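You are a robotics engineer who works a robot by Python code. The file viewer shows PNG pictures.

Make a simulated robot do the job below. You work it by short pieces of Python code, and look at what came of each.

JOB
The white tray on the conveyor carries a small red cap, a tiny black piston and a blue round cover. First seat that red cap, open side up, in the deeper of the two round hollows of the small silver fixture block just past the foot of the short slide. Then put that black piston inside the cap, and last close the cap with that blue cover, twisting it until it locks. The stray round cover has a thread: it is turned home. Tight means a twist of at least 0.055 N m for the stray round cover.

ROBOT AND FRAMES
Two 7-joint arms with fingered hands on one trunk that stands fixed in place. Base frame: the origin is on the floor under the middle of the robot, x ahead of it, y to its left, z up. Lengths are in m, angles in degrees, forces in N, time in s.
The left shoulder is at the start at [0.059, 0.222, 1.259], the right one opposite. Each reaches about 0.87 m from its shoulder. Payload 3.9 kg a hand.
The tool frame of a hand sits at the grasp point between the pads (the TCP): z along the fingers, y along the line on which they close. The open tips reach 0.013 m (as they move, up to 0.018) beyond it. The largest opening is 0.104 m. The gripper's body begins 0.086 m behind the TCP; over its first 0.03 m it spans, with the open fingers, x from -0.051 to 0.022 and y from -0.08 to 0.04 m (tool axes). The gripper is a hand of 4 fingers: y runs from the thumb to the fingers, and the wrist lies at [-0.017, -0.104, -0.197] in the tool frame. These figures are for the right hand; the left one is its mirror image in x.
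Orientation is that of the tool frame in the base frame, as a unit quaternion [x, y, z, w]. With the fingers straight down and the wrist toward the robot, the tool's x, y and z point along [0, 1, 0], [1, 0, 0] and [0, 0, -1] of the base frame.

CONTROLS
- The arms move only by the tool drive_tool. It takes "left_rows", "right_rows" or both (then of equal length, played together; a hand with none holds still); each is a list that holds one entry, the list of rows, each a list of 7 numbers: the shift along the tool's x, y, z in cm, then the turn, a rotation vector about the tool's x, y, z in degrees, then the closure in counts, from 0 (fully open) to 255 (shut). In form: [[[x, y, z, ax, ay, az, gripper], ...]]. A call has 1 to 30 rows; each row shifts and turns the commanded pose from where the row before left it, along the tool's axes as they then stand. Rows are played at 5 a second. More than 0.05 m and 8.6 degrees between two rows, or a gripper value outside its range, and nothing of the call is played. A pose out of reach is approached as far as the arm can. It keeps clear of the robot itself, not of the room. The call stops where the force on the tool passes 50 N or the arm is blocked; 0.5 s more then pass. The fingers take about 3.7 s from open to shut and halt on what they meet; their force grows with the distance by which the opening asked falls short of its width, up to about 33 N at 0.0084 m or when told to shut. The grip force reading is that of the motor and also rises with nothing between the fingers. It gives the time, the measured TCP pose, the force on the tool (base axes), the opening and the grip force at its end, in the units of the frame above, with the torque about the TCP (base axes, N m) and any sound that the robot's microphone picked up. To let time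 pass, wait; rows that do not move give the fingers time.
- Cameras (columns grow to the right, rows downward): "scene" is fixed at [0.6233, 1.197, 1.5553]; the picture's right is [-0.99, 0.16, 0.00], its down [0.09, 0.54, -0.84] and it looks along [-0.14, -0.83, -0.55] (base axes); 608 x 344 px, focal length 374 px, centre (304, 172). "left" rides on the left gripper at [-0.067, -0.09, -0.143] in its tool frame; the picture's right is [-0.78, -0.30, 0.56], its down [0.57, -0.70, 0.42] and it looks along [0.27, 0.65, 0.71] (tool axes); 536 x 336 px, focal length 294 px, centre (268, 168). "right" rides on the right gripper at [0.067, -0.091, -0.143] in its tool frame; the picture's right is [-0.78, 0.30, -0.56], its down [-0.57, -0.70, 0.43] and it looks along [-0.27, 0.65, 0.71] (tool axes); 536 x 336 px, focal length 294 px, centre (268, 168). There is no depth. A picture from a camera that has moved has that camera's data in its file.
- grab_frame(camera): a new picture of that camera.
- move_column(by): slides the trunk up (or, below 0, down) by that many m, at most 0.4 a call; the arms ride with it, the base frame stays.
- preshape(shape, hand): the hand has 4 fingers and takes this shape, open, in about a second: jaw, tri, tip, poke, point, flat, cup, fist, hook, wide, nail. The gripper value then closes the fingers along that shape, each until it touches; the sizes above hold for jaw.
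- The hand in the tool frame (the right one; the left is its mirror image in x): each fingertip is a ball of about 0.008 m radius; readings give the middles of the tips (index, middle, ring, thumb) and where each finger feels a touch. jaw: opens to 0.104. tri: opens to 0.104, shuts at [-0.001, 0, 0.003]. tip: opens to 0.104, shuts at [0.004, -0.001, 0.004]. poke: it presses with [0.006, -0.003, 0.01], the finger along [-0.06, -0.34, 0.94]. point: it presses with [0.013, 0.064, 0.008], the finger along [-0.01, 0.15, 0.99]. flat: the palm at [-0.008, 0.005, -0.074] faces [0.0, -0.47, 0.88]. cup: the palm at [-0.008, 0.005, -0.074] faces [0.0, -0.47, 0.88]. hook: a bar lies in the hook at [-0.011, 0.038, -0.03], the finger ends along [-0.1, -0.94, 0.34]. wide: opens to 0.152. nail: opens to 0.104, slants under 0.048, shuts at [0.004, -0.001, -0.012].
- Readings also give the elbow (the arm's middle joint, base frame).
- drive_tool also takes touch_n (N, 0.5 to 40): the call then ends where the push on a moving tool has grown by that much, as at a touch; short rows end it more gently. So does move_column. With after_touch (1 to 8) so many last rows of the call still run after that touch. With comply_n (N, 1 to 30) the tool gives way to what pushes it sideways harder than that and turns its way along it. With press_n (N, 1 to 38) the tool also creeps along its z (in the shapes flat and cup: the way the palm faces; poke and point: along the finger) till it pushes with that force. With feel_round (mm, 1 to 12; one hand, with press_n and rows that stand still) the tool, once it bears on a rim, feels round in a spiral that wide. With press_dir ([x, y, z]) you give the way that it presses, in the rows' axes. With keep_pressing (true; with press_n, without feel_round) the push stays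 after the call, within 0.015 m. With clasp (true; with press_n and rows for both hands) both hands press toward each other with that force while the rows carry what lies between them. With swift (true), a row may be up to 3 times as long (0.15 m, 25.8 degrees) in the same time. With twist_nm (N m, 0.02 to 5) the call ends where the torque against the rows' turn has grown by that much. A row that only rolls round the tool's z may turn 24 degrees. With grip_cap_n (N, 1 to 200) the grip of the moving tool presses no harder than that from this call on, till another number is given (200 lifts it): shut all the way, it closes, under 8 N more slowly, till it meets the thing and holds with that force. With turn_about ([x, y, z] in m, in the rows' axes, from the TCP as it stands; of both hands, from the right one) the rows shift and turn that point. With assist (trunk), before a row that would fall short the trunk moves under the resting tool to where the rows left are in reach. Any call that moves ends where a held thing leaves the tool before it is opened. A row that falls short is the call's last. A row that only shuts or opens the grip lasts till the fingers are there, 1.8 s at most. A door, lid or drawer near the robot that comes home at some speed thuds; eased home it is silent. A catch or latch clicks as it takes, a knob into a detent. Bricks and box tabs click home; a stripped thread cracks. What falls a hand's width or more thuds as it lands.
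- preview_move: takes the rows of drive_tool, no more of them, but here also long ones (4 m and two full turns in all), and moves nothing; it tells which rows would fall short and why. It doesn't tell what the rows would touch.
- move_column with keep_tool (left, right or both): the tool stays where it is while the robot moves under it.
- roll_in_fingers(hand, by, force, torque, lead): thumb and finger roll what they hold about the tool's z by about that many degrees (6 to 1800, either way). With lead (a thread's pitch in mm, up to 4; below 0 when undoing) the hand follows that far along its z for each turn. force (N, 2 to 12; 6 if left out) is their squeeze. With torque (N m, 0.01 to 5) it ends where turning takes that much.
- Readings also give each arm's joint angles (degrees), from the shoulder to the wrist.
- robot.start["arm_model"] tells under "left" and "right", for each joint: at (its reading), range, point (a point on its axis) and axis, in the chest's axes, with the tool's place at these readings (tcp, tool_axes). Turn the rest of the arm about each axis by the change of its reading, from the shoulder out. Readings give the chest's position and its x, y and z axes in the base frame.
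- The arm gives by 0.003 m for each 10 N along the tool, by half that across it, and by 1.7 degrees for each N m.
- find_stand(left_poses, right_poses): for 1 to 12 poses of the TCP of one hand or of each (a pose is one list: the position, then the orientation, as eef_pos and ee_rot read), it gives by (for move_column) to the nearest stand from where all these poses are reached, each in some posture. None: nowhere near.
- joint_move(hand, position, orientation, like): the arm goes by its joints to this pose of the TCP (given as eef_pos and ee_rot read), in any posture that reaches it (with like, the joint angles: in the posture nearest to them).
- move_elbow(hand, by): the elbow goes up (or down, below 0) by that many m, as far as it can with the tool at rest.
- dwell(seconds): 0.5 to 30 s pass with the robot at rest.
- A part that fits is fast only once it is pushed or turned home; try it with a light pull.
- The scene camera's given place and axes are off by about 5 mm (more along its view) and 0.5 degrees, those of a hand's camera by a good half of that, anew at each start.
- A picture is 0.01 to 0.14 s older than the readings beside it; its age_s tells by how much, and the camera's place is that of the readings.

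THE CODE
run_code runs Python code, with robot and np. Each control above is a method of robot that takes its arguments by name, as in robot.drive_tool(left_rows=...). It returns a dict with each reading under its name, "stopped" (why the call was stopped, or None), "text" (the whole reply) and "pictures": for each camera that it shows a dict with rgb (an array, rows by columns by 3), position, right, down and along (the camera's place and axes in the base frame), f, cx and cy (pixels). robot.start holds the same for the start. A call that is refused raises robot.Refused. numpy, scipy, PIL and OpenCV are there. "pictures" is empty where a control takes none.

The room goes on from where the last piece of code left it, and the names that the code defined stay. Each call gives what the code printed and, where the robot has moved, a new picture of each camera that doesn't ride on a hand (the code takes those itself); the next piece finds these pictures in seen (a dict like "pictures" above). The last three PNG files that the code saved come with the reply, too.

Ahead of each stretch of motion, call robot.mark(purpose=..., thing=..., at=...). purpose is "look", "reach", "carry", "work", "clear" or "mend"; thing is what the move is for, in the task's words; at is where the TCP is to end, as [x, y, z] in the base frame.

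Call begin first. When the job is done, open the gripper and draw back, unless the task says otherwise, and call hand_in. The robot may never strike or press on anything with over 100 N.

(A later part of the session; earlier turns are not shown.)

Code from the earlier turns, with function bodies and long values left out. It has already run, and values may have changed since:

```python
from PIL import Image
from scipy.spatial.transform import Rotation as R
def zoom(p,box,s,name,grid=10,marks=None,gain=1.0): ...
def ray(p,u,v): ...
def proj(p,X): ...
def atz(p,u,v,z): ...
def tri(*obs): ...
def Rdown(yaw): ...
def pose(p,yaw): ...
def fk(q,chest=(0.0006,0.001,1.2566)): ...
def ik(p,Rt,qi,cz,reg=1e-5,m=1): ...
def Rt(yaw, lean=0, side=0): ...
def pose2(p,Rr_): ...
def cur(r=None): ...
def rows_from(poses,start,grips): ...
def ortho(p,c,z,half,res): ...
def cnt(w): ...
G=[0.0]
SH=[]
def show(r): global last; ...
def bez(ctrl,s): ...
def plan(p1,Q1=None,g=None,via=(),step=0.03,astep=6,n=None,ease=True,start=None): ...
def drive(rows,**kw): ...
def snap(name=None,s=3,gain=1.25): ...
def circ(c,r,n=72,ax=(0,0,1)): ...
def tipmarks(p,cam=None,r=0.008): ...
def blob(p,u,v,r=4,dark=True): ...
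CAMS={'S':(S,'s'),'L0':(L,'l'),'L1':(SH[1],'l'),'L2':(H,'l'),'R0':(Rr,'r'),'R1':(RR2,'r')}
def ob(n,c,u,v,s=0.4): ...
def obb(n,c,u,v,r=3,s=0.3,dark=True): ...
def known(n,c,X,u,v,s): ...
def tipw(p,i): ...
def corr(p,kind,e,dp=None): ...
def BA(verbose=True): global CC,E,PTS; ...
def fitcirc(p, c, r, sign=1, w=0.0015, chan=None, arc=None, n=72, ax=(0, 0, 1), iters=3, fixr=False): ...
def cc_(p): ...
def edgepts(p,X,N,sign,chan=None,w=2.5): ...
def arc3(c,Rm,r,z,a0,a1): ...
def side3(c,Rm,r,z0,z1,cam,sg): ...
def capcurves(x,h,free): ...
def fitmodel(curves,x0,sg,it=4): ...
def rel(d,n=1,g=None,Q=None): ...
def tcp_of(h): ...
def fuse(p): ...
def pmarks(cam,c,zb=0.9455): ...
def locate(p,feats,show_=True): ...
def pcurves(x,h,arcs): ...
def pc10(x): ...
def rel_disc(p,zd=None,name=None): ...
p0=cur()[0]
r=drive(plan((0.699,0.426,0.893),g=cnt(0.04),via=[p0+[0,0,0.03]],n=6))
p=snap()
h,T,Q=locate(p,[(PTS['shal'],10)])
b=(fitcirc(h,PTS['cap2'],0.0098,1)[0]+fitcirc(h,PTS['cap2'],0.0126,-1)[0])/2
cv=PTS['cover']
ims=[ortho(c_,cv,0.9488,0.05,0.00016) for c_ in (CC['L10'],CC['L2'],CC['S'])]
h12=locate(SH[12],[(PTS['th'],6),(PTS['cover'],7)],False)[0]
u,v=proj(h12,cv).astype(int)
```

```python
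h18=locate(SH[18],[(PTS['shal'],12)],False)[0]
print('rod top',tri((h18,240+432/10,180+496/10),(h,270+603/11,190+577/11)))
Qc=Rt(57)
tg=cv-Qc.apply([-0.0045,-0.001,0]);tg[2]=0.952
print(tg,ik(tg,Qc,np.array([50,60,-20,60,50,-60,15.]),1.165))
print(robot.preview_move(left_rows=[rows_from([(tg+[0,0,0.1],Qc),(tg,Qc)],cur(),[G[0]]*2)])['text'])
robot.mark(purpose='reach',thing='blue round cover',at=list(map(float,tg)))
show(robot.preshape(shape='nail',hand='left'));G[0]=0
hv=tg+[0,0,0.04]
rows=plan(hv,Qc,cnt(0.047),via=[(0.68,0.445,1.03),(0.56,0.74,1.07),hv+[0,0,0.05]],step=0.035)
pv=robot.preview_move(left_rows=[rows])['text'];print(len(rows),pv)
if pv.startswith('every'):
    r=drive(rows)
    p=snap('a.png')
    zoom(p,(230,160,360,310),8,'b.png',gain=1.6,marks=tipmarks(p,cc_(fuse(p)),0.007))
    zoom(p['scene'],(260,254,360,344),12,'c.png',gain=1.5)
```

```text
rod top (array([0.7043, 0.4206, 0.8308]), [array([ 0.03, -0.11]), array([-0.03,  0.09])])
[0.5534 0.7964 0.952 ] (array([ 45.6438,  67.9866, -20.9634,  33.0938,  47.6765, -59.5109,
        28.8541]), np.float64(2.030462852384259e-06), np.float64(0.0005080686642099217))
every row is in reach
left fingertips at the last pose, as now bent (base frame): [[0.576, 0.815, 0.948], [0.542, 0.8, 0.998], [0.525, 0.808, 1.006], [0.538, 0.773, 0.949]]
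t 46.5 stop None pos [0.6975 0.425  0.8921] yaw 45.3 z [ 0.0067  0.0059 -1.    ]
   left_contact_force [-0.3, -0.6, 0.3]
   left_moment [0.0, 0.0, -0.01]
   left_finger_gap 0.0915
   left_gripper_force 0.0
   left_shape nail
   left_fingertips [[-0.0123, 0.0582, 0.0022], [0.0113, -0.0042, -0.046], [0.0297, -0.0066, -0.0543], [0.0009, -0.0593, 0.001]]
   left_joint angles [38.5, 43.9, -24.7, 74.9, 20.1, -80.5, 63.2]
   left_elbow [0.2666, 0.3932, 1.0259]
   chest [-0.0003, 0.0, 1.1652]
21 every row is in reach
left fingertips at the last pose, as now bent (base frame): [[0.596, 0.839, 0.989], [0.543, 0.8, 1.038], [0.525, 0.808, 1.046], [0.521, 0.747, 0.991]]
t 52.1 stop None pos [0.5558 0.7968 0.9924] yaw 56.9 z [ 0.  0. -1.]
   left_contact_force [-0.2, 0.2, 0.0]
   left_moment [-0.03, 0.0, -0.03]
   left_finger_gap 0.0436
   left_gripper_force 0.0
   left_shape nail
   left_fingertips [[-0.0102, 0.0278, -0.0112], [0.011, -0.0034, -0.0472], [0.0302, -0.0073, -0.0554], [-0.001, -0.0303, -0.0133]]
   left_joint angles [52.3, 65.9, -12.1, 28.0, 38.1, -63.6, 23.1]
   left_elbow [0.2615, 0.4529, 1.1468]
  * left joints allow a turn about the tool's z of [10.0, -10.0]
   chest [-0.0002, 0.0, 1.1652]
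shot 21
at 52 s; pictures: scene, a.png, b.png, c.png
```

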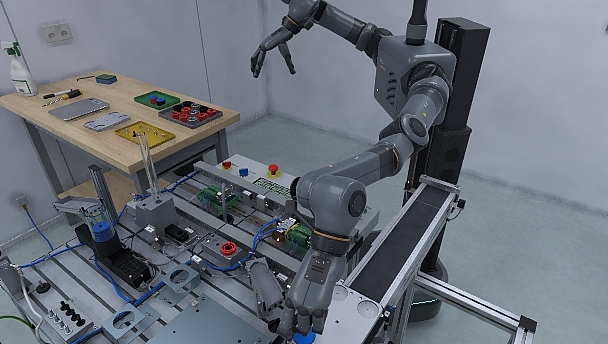

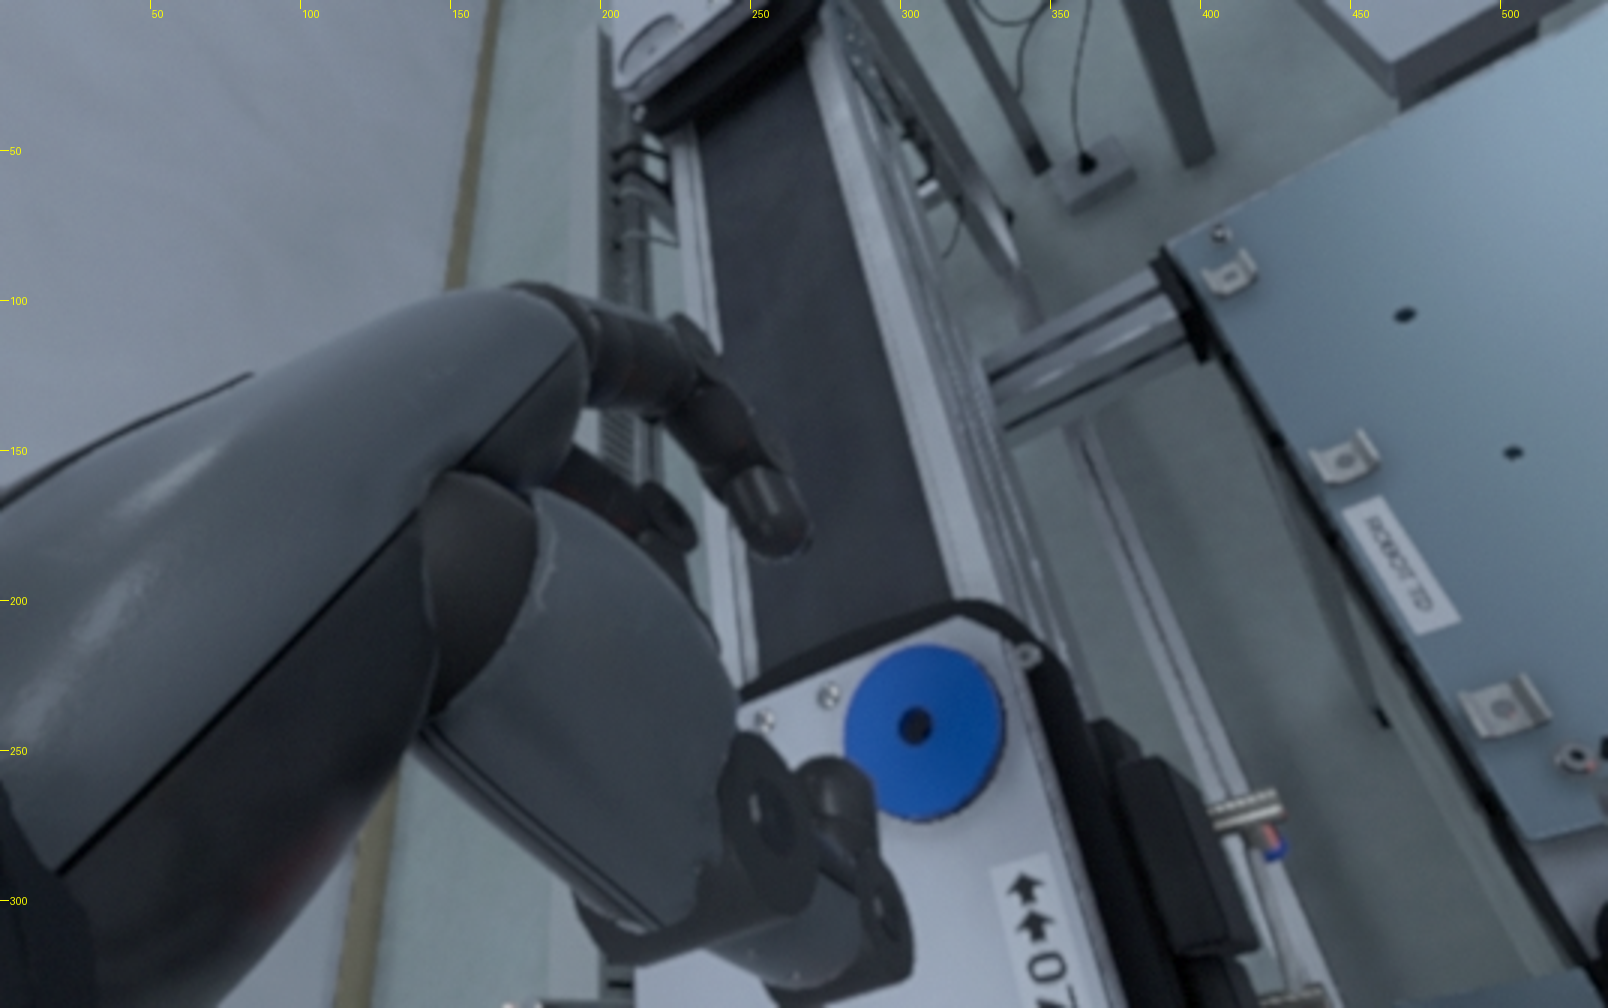

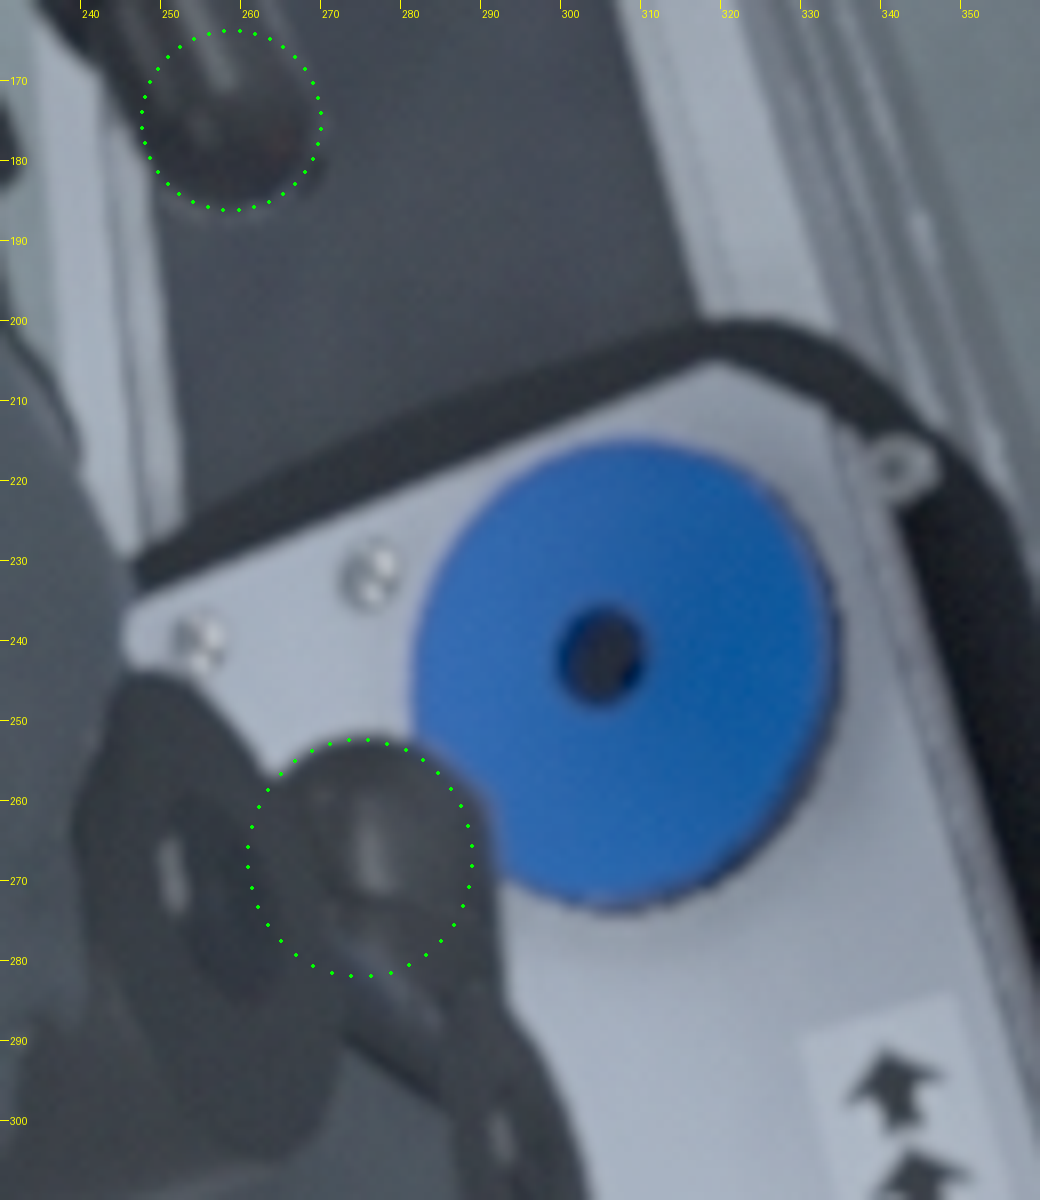

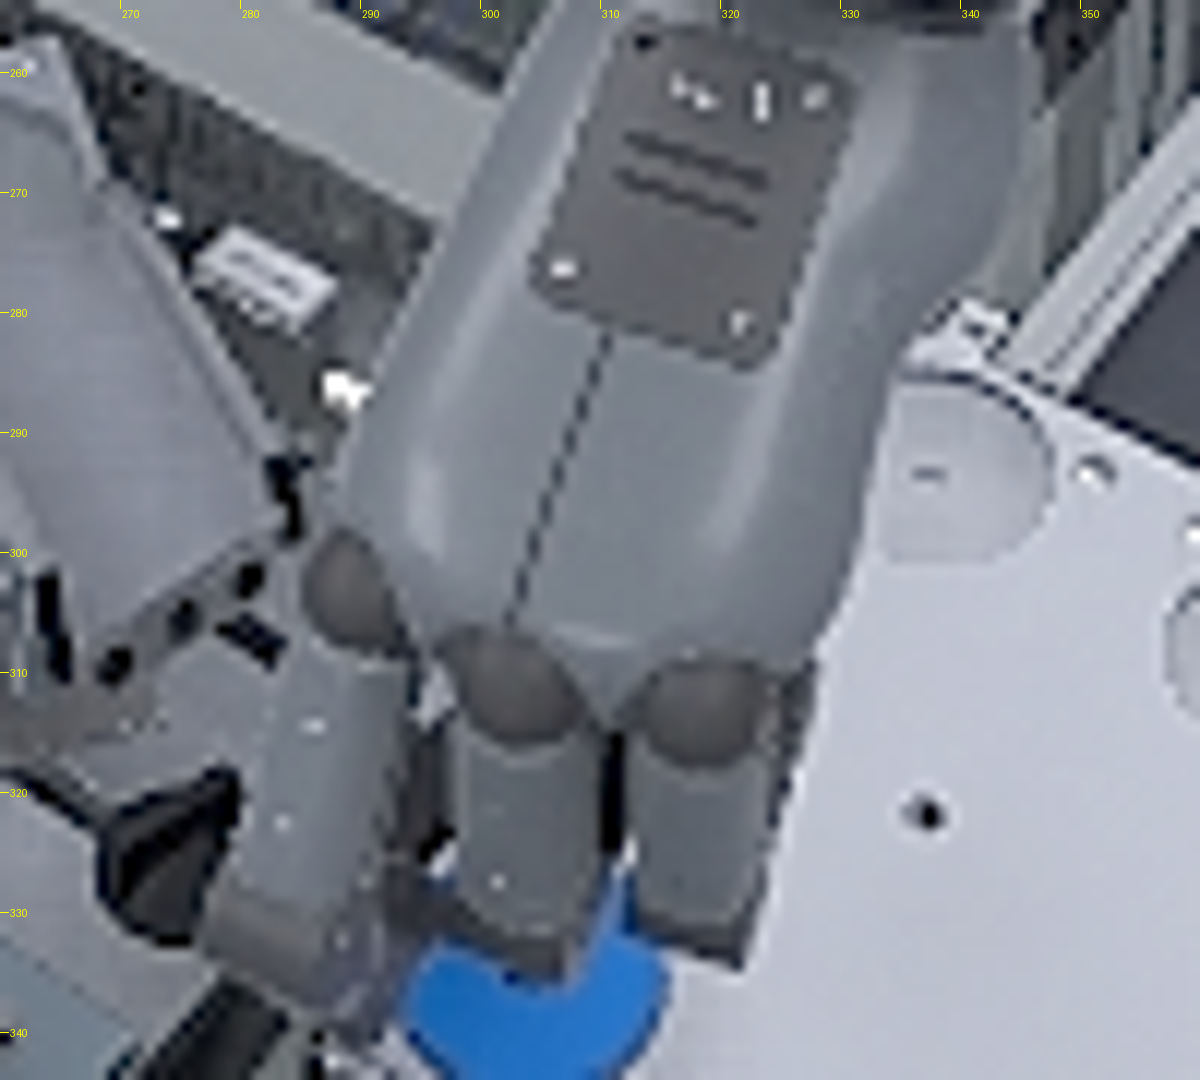

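```python
CAMS['L21']=(fuse(SH[21]),'l');CAMS['L12']=(fuse(SH[12]),'l')
h=cc_(CAMS['L21'][0])
BLUE=(-1,0,1)
c,r_,e_=fitcirc(h,cv,0.020,1,w=0.002,chan=(1,0,0),arc=[(-30,150)]);print(c,r_,e_)
c2,r2,e2=fitcirc(h,cv,0.004,1,w=0.0015,chan=(0,0,1));print(c2,r2,e2)
ob('cover','L21',*proj(h,c2),.25);obb('p3','L21',1513/3,453/3,5);obb('p4','L21',1405/3,315/3,5)
for n,r_ in (('th',6),('cover',7)): obb(n,'L12',*proj(h12,PTS[n]),r_)
# label arrows
ob('ar1','L21',*blob(SH[21],1026/3,886/3,7),.4);ob('ar1','L10',*blob(SH[10],1109/3,344/3,4),.6);ob('ar1','L2',*blob(SH[2],250+687/12,125+620/12,3),.6)
BA()
h=CC['L21'];T,Q=tcp_of(h);cv=PTS['cover'];print('T',T,Q.apply([0,0,1]),'cover in tool',Q.inv().apply(cv-T))
a=atz(h,230+150/8,160+598/8,PTS['th'][2]);b=atz(h,230+715/8,160+360/8,PTS['th'][2])
d=(b-a)/np.linalg.norm(b-a);n=np.array([-d[1],d[0],0]);print('edge',n,(a-cv)@n)
Image.fromarray(ortho(h,cv,0.9488,0.04,0.0001)).save('a.png')
zoom(SH[21],(230,145,285,200),18,'b.png',gain=2.2)
zoom(SH[21],(275,208,345,280),14,'c.png',gain=1.6,marks=[tuple(x) for x in proj(h,circ(cv,0.02,48))])
```

```text
[0.557  0.7931 0.953 ] 0.01982 0.11
[0.557  0.7938 0.953 ] 0.00427 0.072
s [-2.2809 -0.3856  4.5135] [0.5295 0.2233 0.2214]
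l [0.2756 0.4819 1.7166] [0.0745 0.1279 0.1537]
r [-1.7546 -0.1869  0.8753] [-0.1781 -0.1753  0.219 ]
ar1 [0.5399 0.7566 0.9484] [0.5 1.  1.3]
blk [0.8452 0.3156 0.8117] [1.5 1.  2. ]
c1 [0.7012 0.4565 0.82  ] [0.8 1.2 1.6]
c2 [0.6658 0.4209 0.819 ] [0.7 1.  1.5]
cap [0.4753 0.7114 0.9673] [0.5 0.8 1.1]
cap2 [0.7038 0.4197 0.8298] [0.6 1.  1.5]
cover [0.5569 0.7935 0.9526] [0.5 1.  1.1]
deep [0.7045 0.4185 0.8069] [0.6 0.9 1.2]
estop [ 0.5393 -0.0127  0.8083] [1.9 2.4 4.5]
h4 [0.9415 0.2584 0.8841] [8.2 3.2 7.6]
h5 [0.9081 0.2242 0.8835] [7.8 2.7 7.8]
lab [0.6421 0.1794 0.8368] [1.4 1.2 2.4]
p1 [0.7788 0.5878 0.798 ] [1.  1.2 1.7]
p2 [0.8265 0.6363 0.7982] [1.1 1.1 1.6]
p3 [0.7313 0.7326 0.7971] [1.4 1.1 2. ]
p4 [0.7794 0.7809 0.797 ] [1.9 1.4 2.4]
pdisc [0.4234 0.7497 0.9455] [0.6 1.  1.4]
pk [0.4755 0.7119 0.9438] [0.7 1.  1.8]
ptop [0.424  0.7495 0.9648] [0.5 1.1 1.5]
rim [0.7045 0.4186 0.8197] [0.7 1.  1.4]
shal [0.734  0.3862 0.8158] [0.7 0.9 1.3]
th [0.4922 0.7763 0.9485] [0.5 1.  1.1]
T [0.5555 0.7968 0.9919] [ 0.0007 -0.0016 -1.    ] cover in tool [-0.0029 -0.002   0.0393]
edge [0.7037 0.7105 0.    ] 0.024150632771638012
at 52 s; pictures: a.png, b.png, c.png
```

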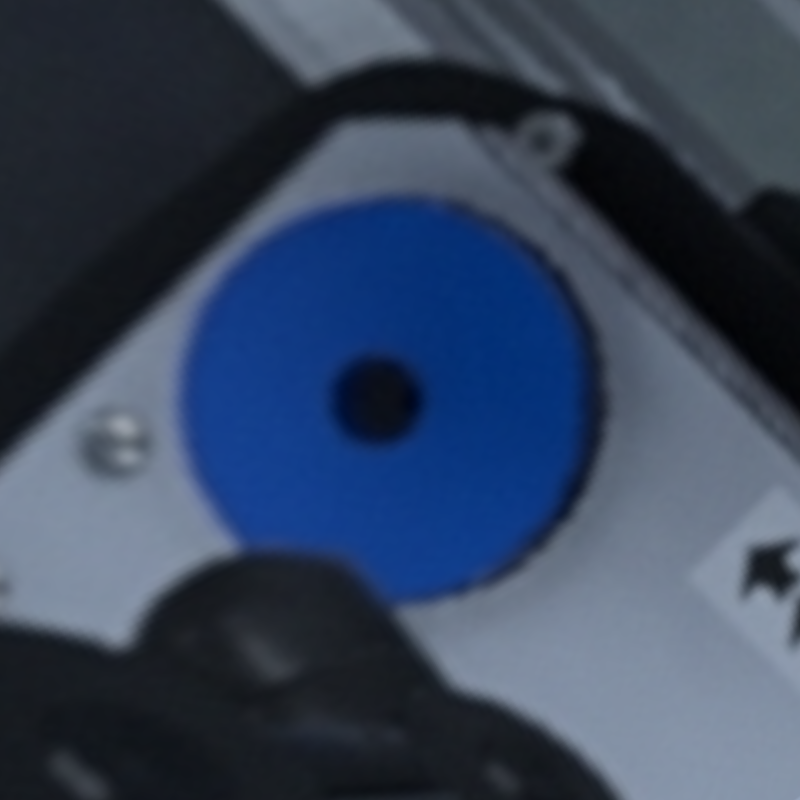

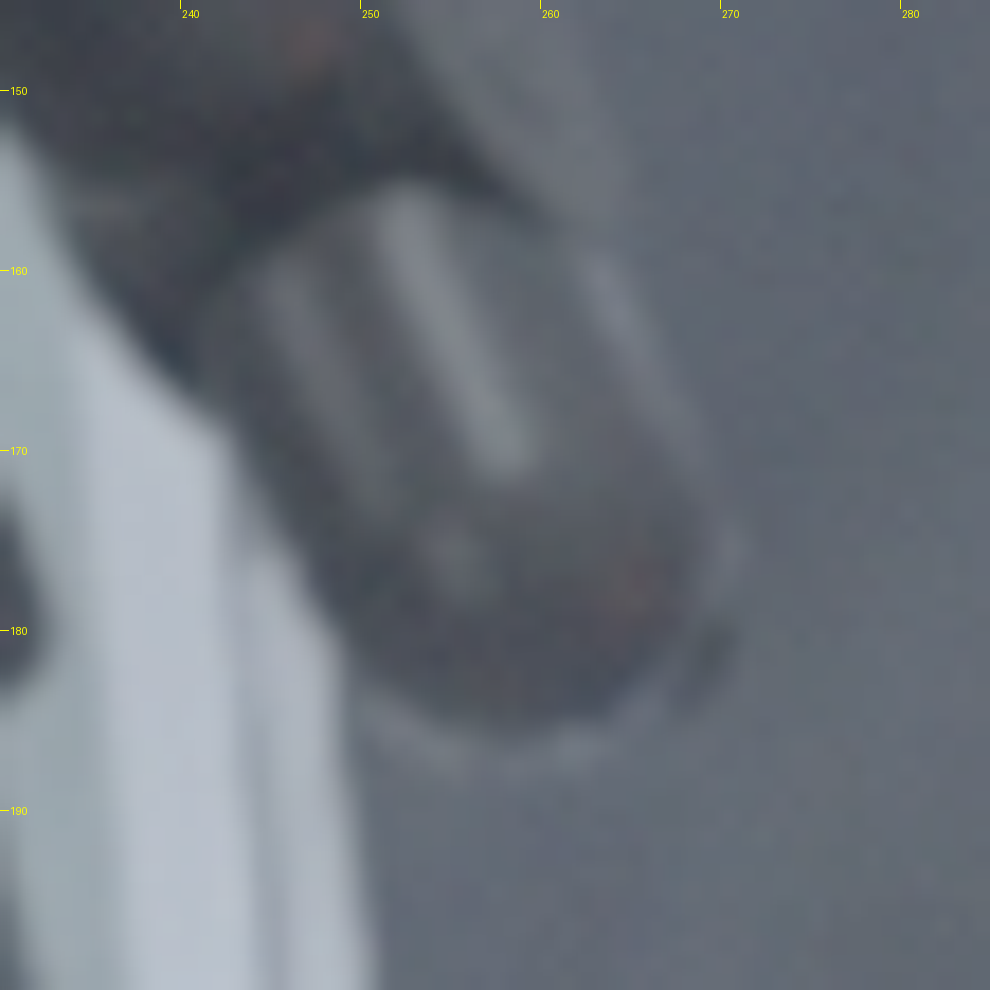

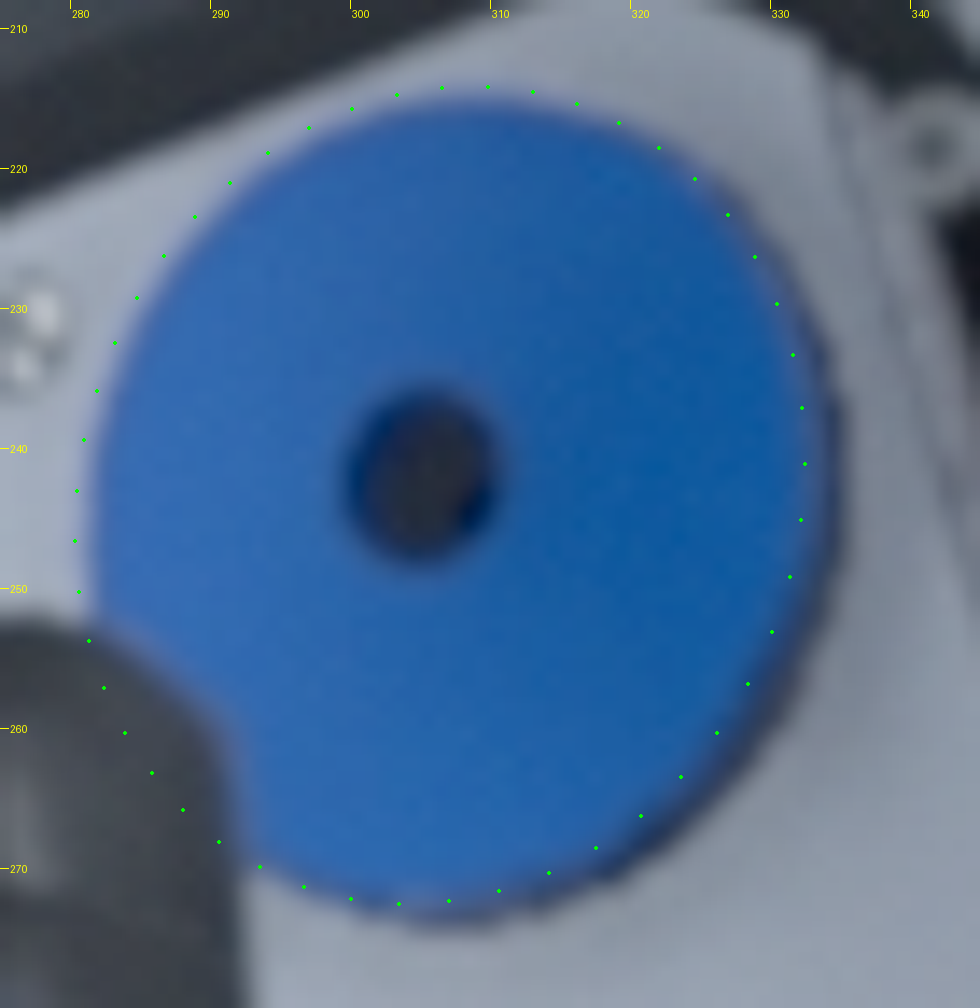

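```python
Qc=Rt(57,1.5)
cv=np.array([0.5569,0.7933,0.9526])
tg=cv-Qc.apply([-0.0052,-0.0008,-0.007]);print(tg);tg[2]=0.9505
robot.mark(purpose='reach',thing='blue round cover',at=[float(tg[0]),float(tg[1]),0.946])
r=drive(plan(tg,Qc,via=[tg+[0,0,0.02]],step=0.013,start=(T,Q)))
p=snap()
h,T,Q=locate(p,[(PTS['cover'],9),(PTS['ar1'],8),(PTS['p3'],5),(PTS['p4'],5)])
print(T,Q.apply([0,0,1]),'cover in tool',Q.inv().apply(cv-T))
print('tips rel cover',[T+Q.apply(t)-cv for t in p['tips'][[0,3]]])
zoom(p,(225,150,335,300),8,'b.png',gain=1.7)
zoom(p['scene'],(270,294,340,344),16,'c.png',gain=1.5)
```

```text
[0.5531 0.797  0.9456]
t 53.6 stop None pos [0.5513 0.797  0.9517] yaw 57.0 z [ 0.0114  0.0175 -0.9998]
   left_contact_force [-0.9, 0.2, 0.4]
   left_moment [0.0, -0.01, 0.01]
   left_finger_gap 0.0464
   left_gripper_force 0.0
   left_shape nail
   left_fingertips [[-0.0099, 0.0305, -0.0118], [0.0109, -0.0026, -0.0461], [0.0298, -0.0073, -0.0544], [-0.0007, -0.0322, -0.0135]]
   left_joint angles [43.0, 64.5, -8.2, 34.3, 36.9, -60.6, 27.1]
   left_elbow [0.2432, 0.4583, 1.114]
  * left joints allow a turn about the tool's z of [20.0, -20.0]
   chest [-0.0003, 0.0001, 1.1653]
shot 22
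res [-1.1  0.2  0.7 -0.5 -0.   0.4 -0.   0.  -0.3 -0.3  0.5 -0.2 -0.6  0.3]
[0.5524 0.7977 0.9507] [ 0.0107  0.0189 -0.9998] cover in tool [-0.0062 -0.0013 -0.0019]
tips rel cover [array([0.0203, 0.0244, 0.0105]), array([-0.0216, -0.0232,  0.0109])]
at 54 s; pictures: scene, b.png, c.png
```

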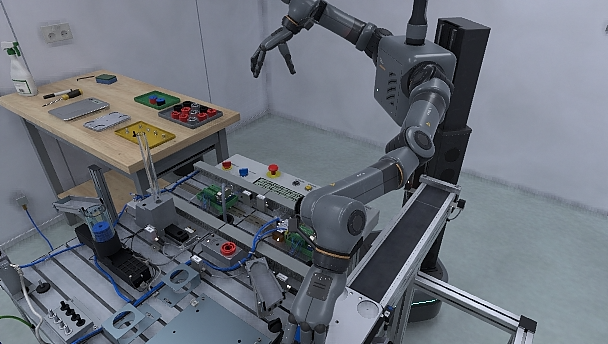

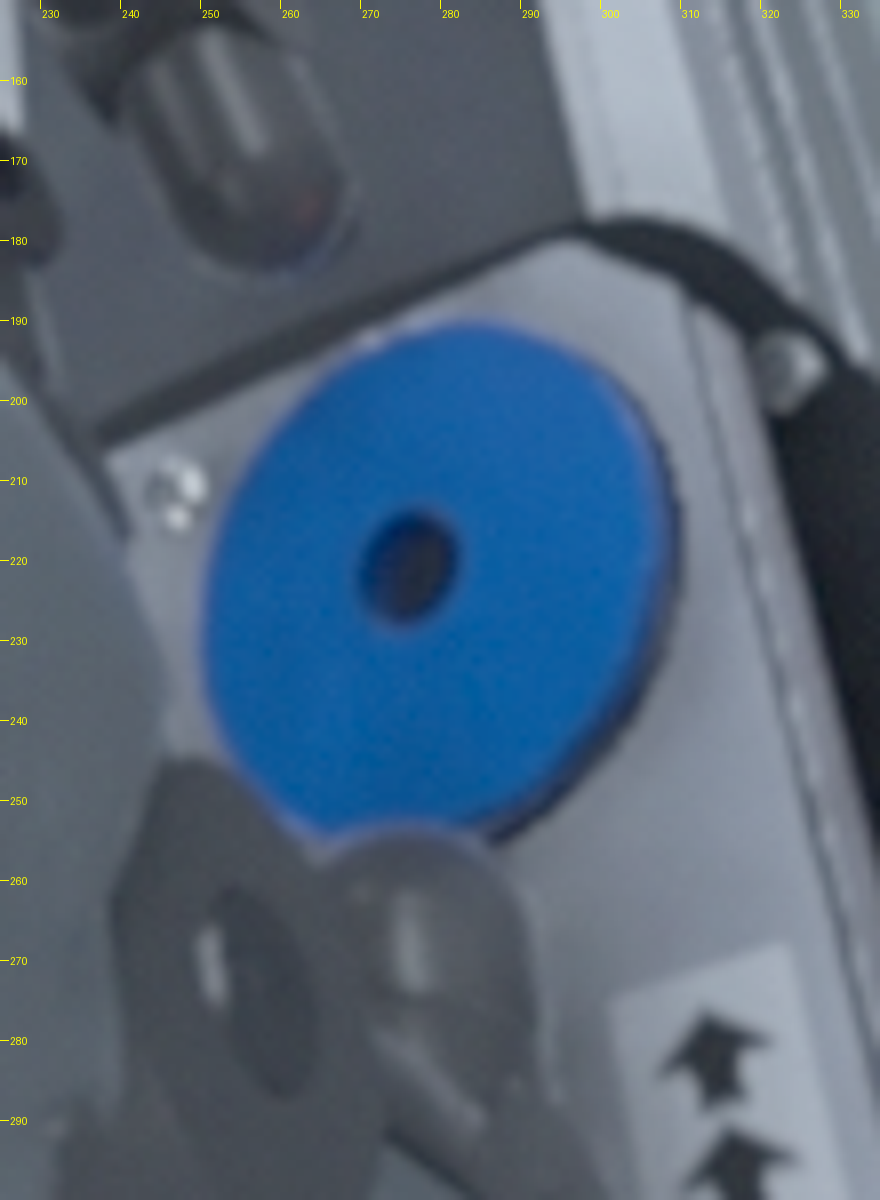

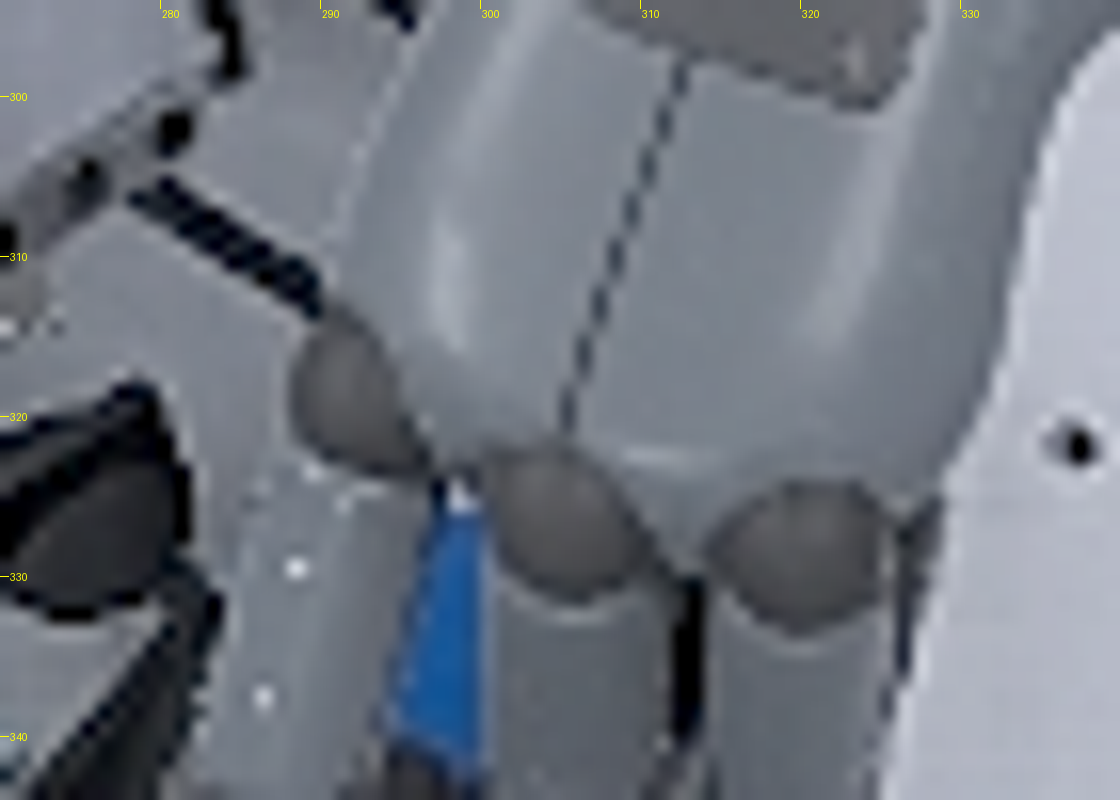

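```python
g=cnt(0.043)
r=drive([[-0.09,-0.02,0.15,0,0,0,g]]+rel([0,0,-0.008],6,g=g),touch_n=2,grip_cap_n=5)
p=snap()
h,T,Q=locate(p,[(PTS['cover'],9),(PTS['ar1'],8),(PTS['p3'],5),(PTS['p4'],5)])
print(T,Q.apply([0,0,1]),'cover in tool',Q.inv().apply(cv-T))
print('tips rel cover',[T+Q.apply(t)-cv for t in p['tips'][[0,3]]])
print('touch',[T+Q.apply(t)-cv for t in r.get('left_touch',[]) if t])
zoom(p,(225,150,335,300),8,'b.png',gain=1.7)
```

```text
t 55.4 stop stopped in row 7 (left hand): the force on the tool changed by as much as was asked; the commanded pose now lies on the row's line, as far along as the tool got pos [0.5532 0.7969 0.9452] yaw 57.0 z [ 0.0114  0.0175 -0.9998]
   left_contact_force [0.7, 0.2, 0.3]
   left_moment [-0.02, -0.03, 0.01]
   left_finger_gap 0.0436
   left_gripper_force 0.0
   left_shape nail
   left_fingertips [[-0.0101, 0.0286, -0.0124], [0.0108, -0.0031, -0.0458], [0.0298, -0.0073, -0.0544], [-0.001, -0.029, -0.0118]]
   left_touch [None, None, None, [-0.0061, -0.025, -0.0035]]
   left_joint angles [43.1, 64.0, -8.4, 33.7, 36.7, -60.0, 27.1]
   left_elbow [0.2429, 0.4572, 1.1109]
  * left joints allow a turn about the tool's z of [20.0, -20.0]
  * stopped in row 7 (left hand) the force on the tool changed by as much as was asked; the commanded pose now lies on the row's line, as far along as the tool got
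   chest [-0.0004, 0.0, 1.1652]
shot 23
res [-1.9  0.3  1.5 -0.4 -0.1 -0.1  0.1  0.   0.2 -0.6  0.   0.2 -0.2 -0.5]
[0.5536 0.7969 0.9453] [ 0.0104  0.0181 -0.9998] cover in tool [-0.0047 -0.0011 -0.0073]
tips rel cover [array([0.0206, 0.0218, 0.0057]), array([-0.0184, -0.0215,  0.0039])]
touch [array([-0.0118, -0.0208, -0.0043])]
at 55 s; pictures: scene, b.png
```

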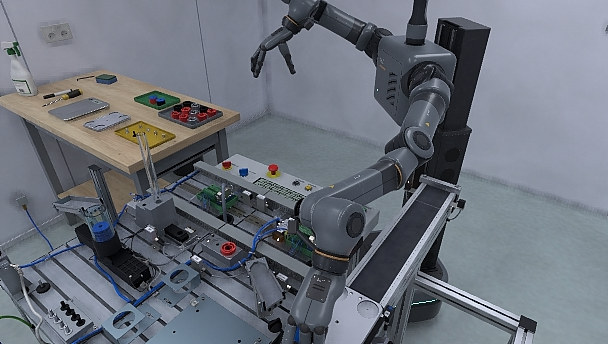

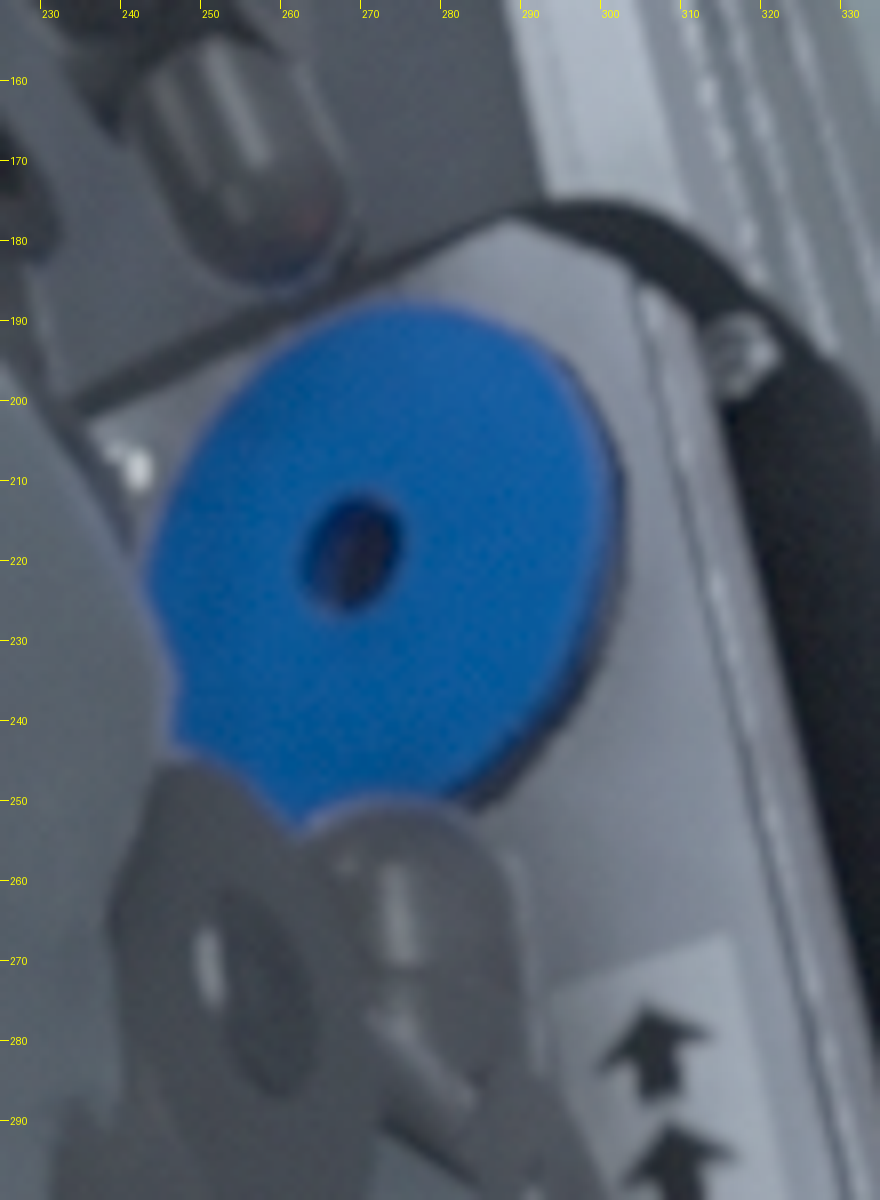

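```python
r=drive([[0,0,0,0,0,0,cnt(0.024)]],grip_cap_n=6,press_n=1.5)
p=snap()
h,T,Q=locate(p,[(PTS['ar1'],8),(PTS['p3'],5),(PTS['p4'],5)])
print(T,Q.apply([0,0,1]),'cover in tool',Q.inv().apply(cv-T))
print('tips rel cover',[T+Q.apply(t)-cv for t in p['tips'][[0,3]]])
print('touch',[T+Q.apply(t)-cv for t in r.get('left_touch',[]) if t])
zoom(p,(225,150,335,300),8,'b.png',gain=1.7,marks=[tuple(x) for x in proj(h,circ(cv,0.0198,48))])
```

```text
t 56.9 stop None pos [0.5523 0.7962 0.9462] yaw 56.9 z [ 0.0101  0.0199 -0.9998]
   left_contact_force [-0.2, 1.1, 3.3]
   left_moment [-0.05, 0.02, 0.04]
   left_finger_gap 0.0338
   left_gripper_force 4.8
   left_shape nail
   left_fingertips [[-0.0091, 0.0232, -0.0121], [0.011, -0.0037, -0.0531], [0.0306, -0.0077, -0.0602], [0.0001, -0.026, -0.0124]]
   left_touch [[-0.0103, 0.018, -0.0059], None, None, [-0.0007, -0.0192, -0.0069]]
   left_joint angles [42.8, 64.1, -8.2, 34.0, 36.8, -60.0, 27.2]
   left_elbow [0.2423, 0.4582, 1.1145]
  * left joints allow a turn about the tool's z of [20.0, -20.0]
   chest [-0.0006, -0.0003, 1.1653]
shot 24
res [ 0.1 -0.   0.   0.1 -0.1 -0.1  0.2 -0.1  0.1  0.  -0.1 -0.1]
[0.5527 0.7971 0.9458] [ 0.0111  0.0197 -0.9997] cover in tool [-0.0056 -0.0008 -0.0069]
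tips rel cover [array([0.016 , 0.018 , 0.0058]), array([-0.0186, -0.0182,  0.005 ])]
touch [array([ 0.0142,  0.0131, -0.0005]), array([-0.0141, -0.0128, -0.0004])]
at 57 s; pictures: scene, b.png
```

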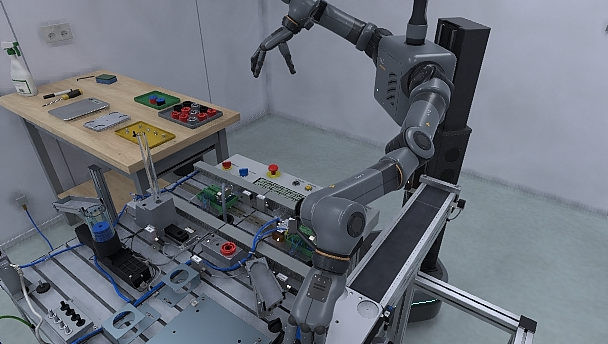

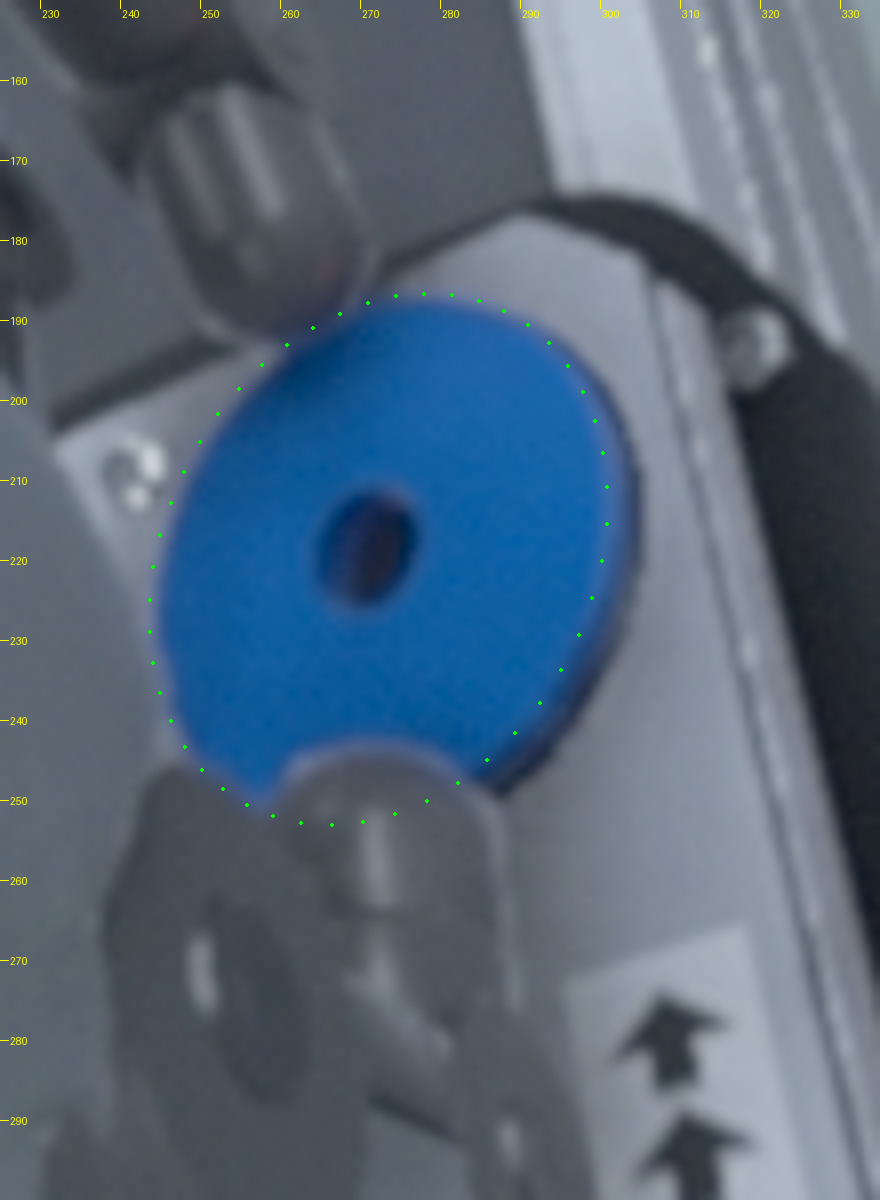

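```python
robot.mark(purpose='carry',thing='blue round cover',at=[0.700,0.423,0.829])
r=drive(rel([0,0,0.002])+rel([0,0,0.004])+rel([0,0,0.006]))
p=snap()
h,T,Q=locate(p,[(PTS['ar1'],8),(PTS['p3'],5),(PTS['p4'],5)])
def covcurves(x,h):
    c=x[:3]/1000;Rm=R.from_rotvec([x[3],x[4],0],degrees=True)*R.from_euler('z',h['yaw']-57,degrees=True);r1,r2=x[5:7]/1000
    return [(h,*arc3(c,Rm,r1,0,0,360),1,(0,0.5,1)),(h,*arc3(c,Rm,r2,0,-10,150),-1,BLUE),(h,*arc3(c,Rm,x[7]/1000,0,-115,-30),-1,(0,0.3,1))]
h23=locate(SH[23],[(PTS['ar1'],8),(PTS['p3'],5),(PTS['p4'],5)],False)[0];h23['yaw']=57
xc0,sd=fitmodel(lambda x:covcurves(x,h23),np.r_[cv*1000,0,0,4.2,19.8,19.8],np.array([2,2,.1,.01,.01,1,1,1]));print(xc0,sd)
def covfit(h,T,Q,ct,yaw,zs=1):
    h['yaw']=yaw
    x,sd=fitmodel(lambda x:covcurves(x,h),np.r_[(T+Q.apply(ct))*1000,0,0,xc0[5:]],np.array([1,1,zs,8,8,.01,.01,.01]),it=6)
    print('cover',x[:5],sd[:5],'in tool',Q.inv().apply(x[:3]/1000-T));return x
xc=covfit(h,T,Q,[-0.0056,-0.0008,-0.0069],57)
zoom(p,(225,150,335,300),8,'b.png',gain=1.7,marks=[tuple(u) for c in covcurves(xc,h) for u in proj(h,c[1])])
```

```text
t 58.1 stop None pos [0.5539 0.7957 0.9553] yaw 57.0 z [ 0.0095  0.018  -0.9998]
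   left_contact_force [0.0, 0.0, -0.2]
   left_moment [-0.01, 0.02, -0.01]
   left_finger_gap 0.0321
   left_gripper_force 6.1
   left_shape nail
   left_fingertips [[-0.0091, 0.0229, -0.0113], [0.011, -0.0021, -0.0566], [0.0294, -0.005, -0.0635], [0.0007, -0.0264, -0.0128]]
   left_touch [[-0.0108, 0.0189, -0.0053], None, None, [0.0002, -0.0198, -0.0047]]
   left_joint angles [43.2, 64.7, -8.0, 34.8, 36.6, -61.3, 27.2]
   left_elbow [0.2438, 0.4579, 1.1131]
  * left joints allow a turn about the tool's z of [20.0, -20.0]
   chest [-0.0002, 0.0002, 1.1652]
shot 25
res [-0.2  0.  -0.1  0.1  0.  -0.2 -1.5 -0.1  0.2  0.2 -0.6 -0. ]
[557.0372 793.2175 952.6001  -0.0006  -0.       4.3264  19.4206  20.3401] [0.0446 0.0959 0.0999 0.01   0.01   0.0352 0.0747 0.0981]
cover [557.2194 790.0867 964.7563  -2.7223  -2.2421] [0.047  0.5245 0.6344 0.4936 0.5531] in tool [-0.0065 -0.0033 -0.0088]
at 58 s; pictures: scene, b.png
```

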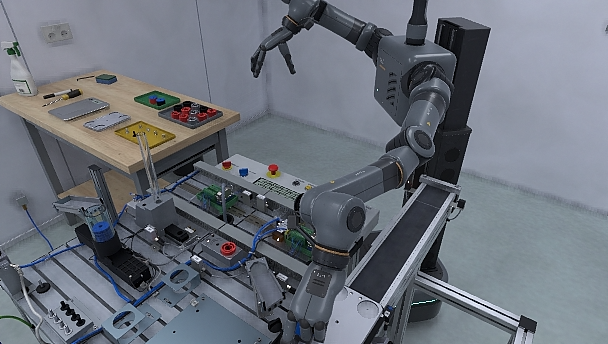

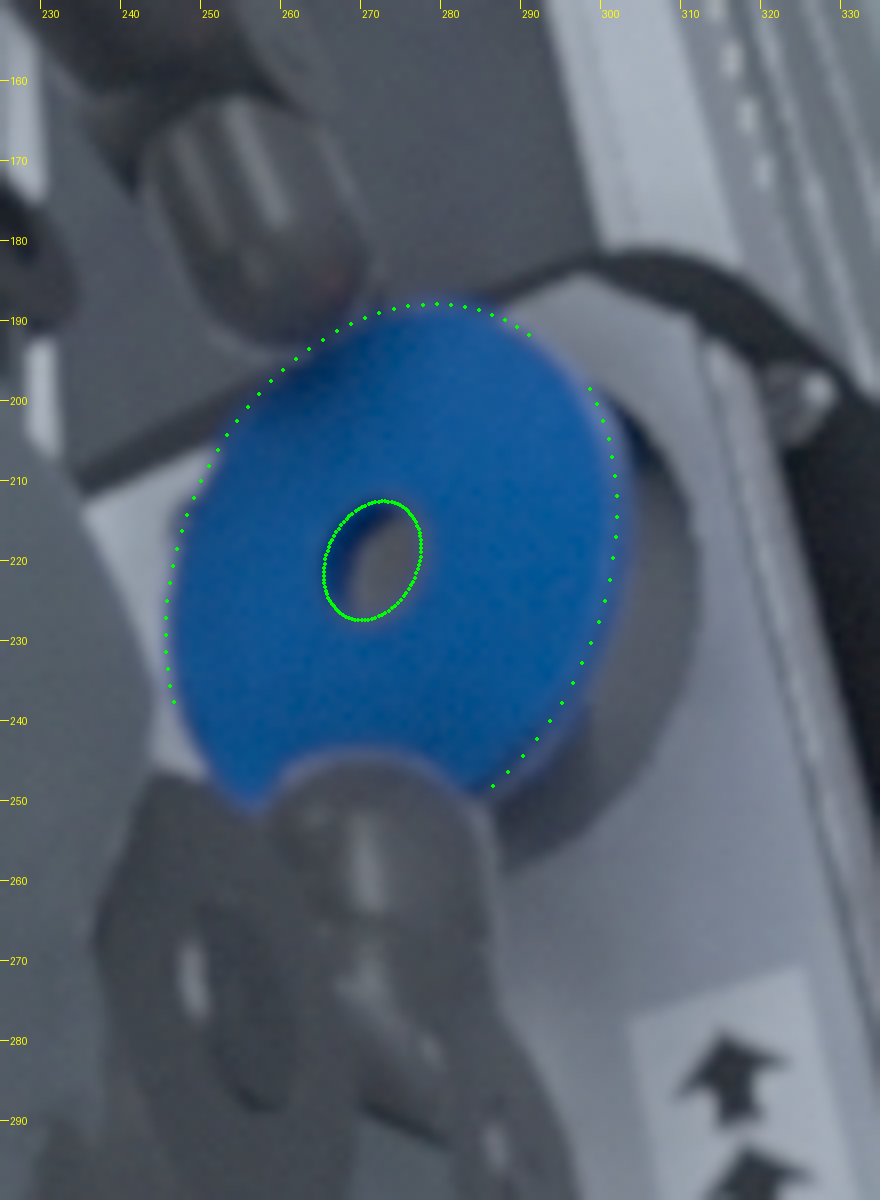

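```python
capc=np.array([0.7031,0.4189,0.8312])
Qs=Rt(80,1.3)
tg=capc-Qs.apply([-0.0056,-0.0008,0]);tg[2]=0.865
p0=cur()[0]
rows=plan(tg,Qs,via=[p0+[0,0,0.04],p0+[0,-0.03,0.07],tg+[0,0,0.15]],step=0.025)
pv=robot.preview_move(left_rows=[rows])['text'];print(len(rows),pv)
print(robot.preview_move(left_rows=[rows_from([(tg+[0,0,.1],Qs),(tg-[0,0,0.04],Qs),(tg-[0,0,0.04],Rt(30)),(tg-[0,0,0.04],Rt(-25))],cur(),[G[0]]*4)])['text'])
if pv.startswith('every'):
    r=drive(rows)
    p=snap('a.png')
    h,T,Q=locate(p,[(PTS['shal'],11)])
    print(T,Q.apply([0,0,1]))
    xc=covfit(h,T,Q,[-0.0056,-0.0008,-0.006],80,0.3)
    zoom(p,(235,170,345,290),10,'b.png',gain=1.5,marks=[tuple(u) for c in covcurves(xc,h) for u in proj(h,c[1])]+[(*x,(255,255,0)) for x in proj(h,circ(capc,0.0198))])
    zoom(p['scene'],(205,220,250,262),24,'c.png',gain=1.5)
```

```text
29 every row is in reach
left fingertips at the last pose, as now bent (base frame): [[0.71, 0.443, 0.877], [0.685, 0.42, 0.921], [0.666, 0.421, 0.928], [0.691, 0.396, 0.878]]
every row is in reach
left fingertips at the last pose, as now bent (base frame): [[0.714, 0.404, 0.836], [0.7, 0.433, 0.881], [0.705, 0.451, 0.888], [0.674, 0.434, 0.838]]
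t 64.3 stop None pos [0.6964 0.4219 0.8664] yaw 80.2 z [ 0.0044  0.0277 -0.9996]
   left_contact_force [-1.1, -0.4, 0.0]
   left_moment [0.0, 0.02, 0.03]
   left_finger_gap 0.0323
   left_gripper_force 5.8
   left_shape nail
   left_fingertips [[-0.0086, 0.0229, -0.012], [0.0111, -0.0016, -0.0567], [0.0308, -0.0045, -0.0638], [-0.0006, -0.0256, -0.0125]]
   left_touch [[-0.011, 0.0183, -0.0048], None, None, [-0.001, -0.0198, -0.0049]]
   left_joint angles [48.4, 31.7, -27.3, 54.1, 7.8, -93.8, 91.6]
   left_elbow [0.3132, 0.3261, 1.0329]
  * left joints allow a turn about the tool's z of [130.0, -20.0]
   chest [0.002, 0.0012, 1.167]
shot 26
res [-0.2 -0.1 -0.9 -0.5  0.4  0.3 -0.5  0. ]
[0.6964 0.4221 0.8665] [ 0.0036  0.0276 -0.9996]
cover [702.0332 419.9915 872.4587  -2.6229  -1.0721] [0.0971 0.2174 0.2725 0.4245 0.5145] in tool [-0.0059 -0.001  -0.006 ]
at 64 s; pictures: scene, a.png, b.png, c.png
```

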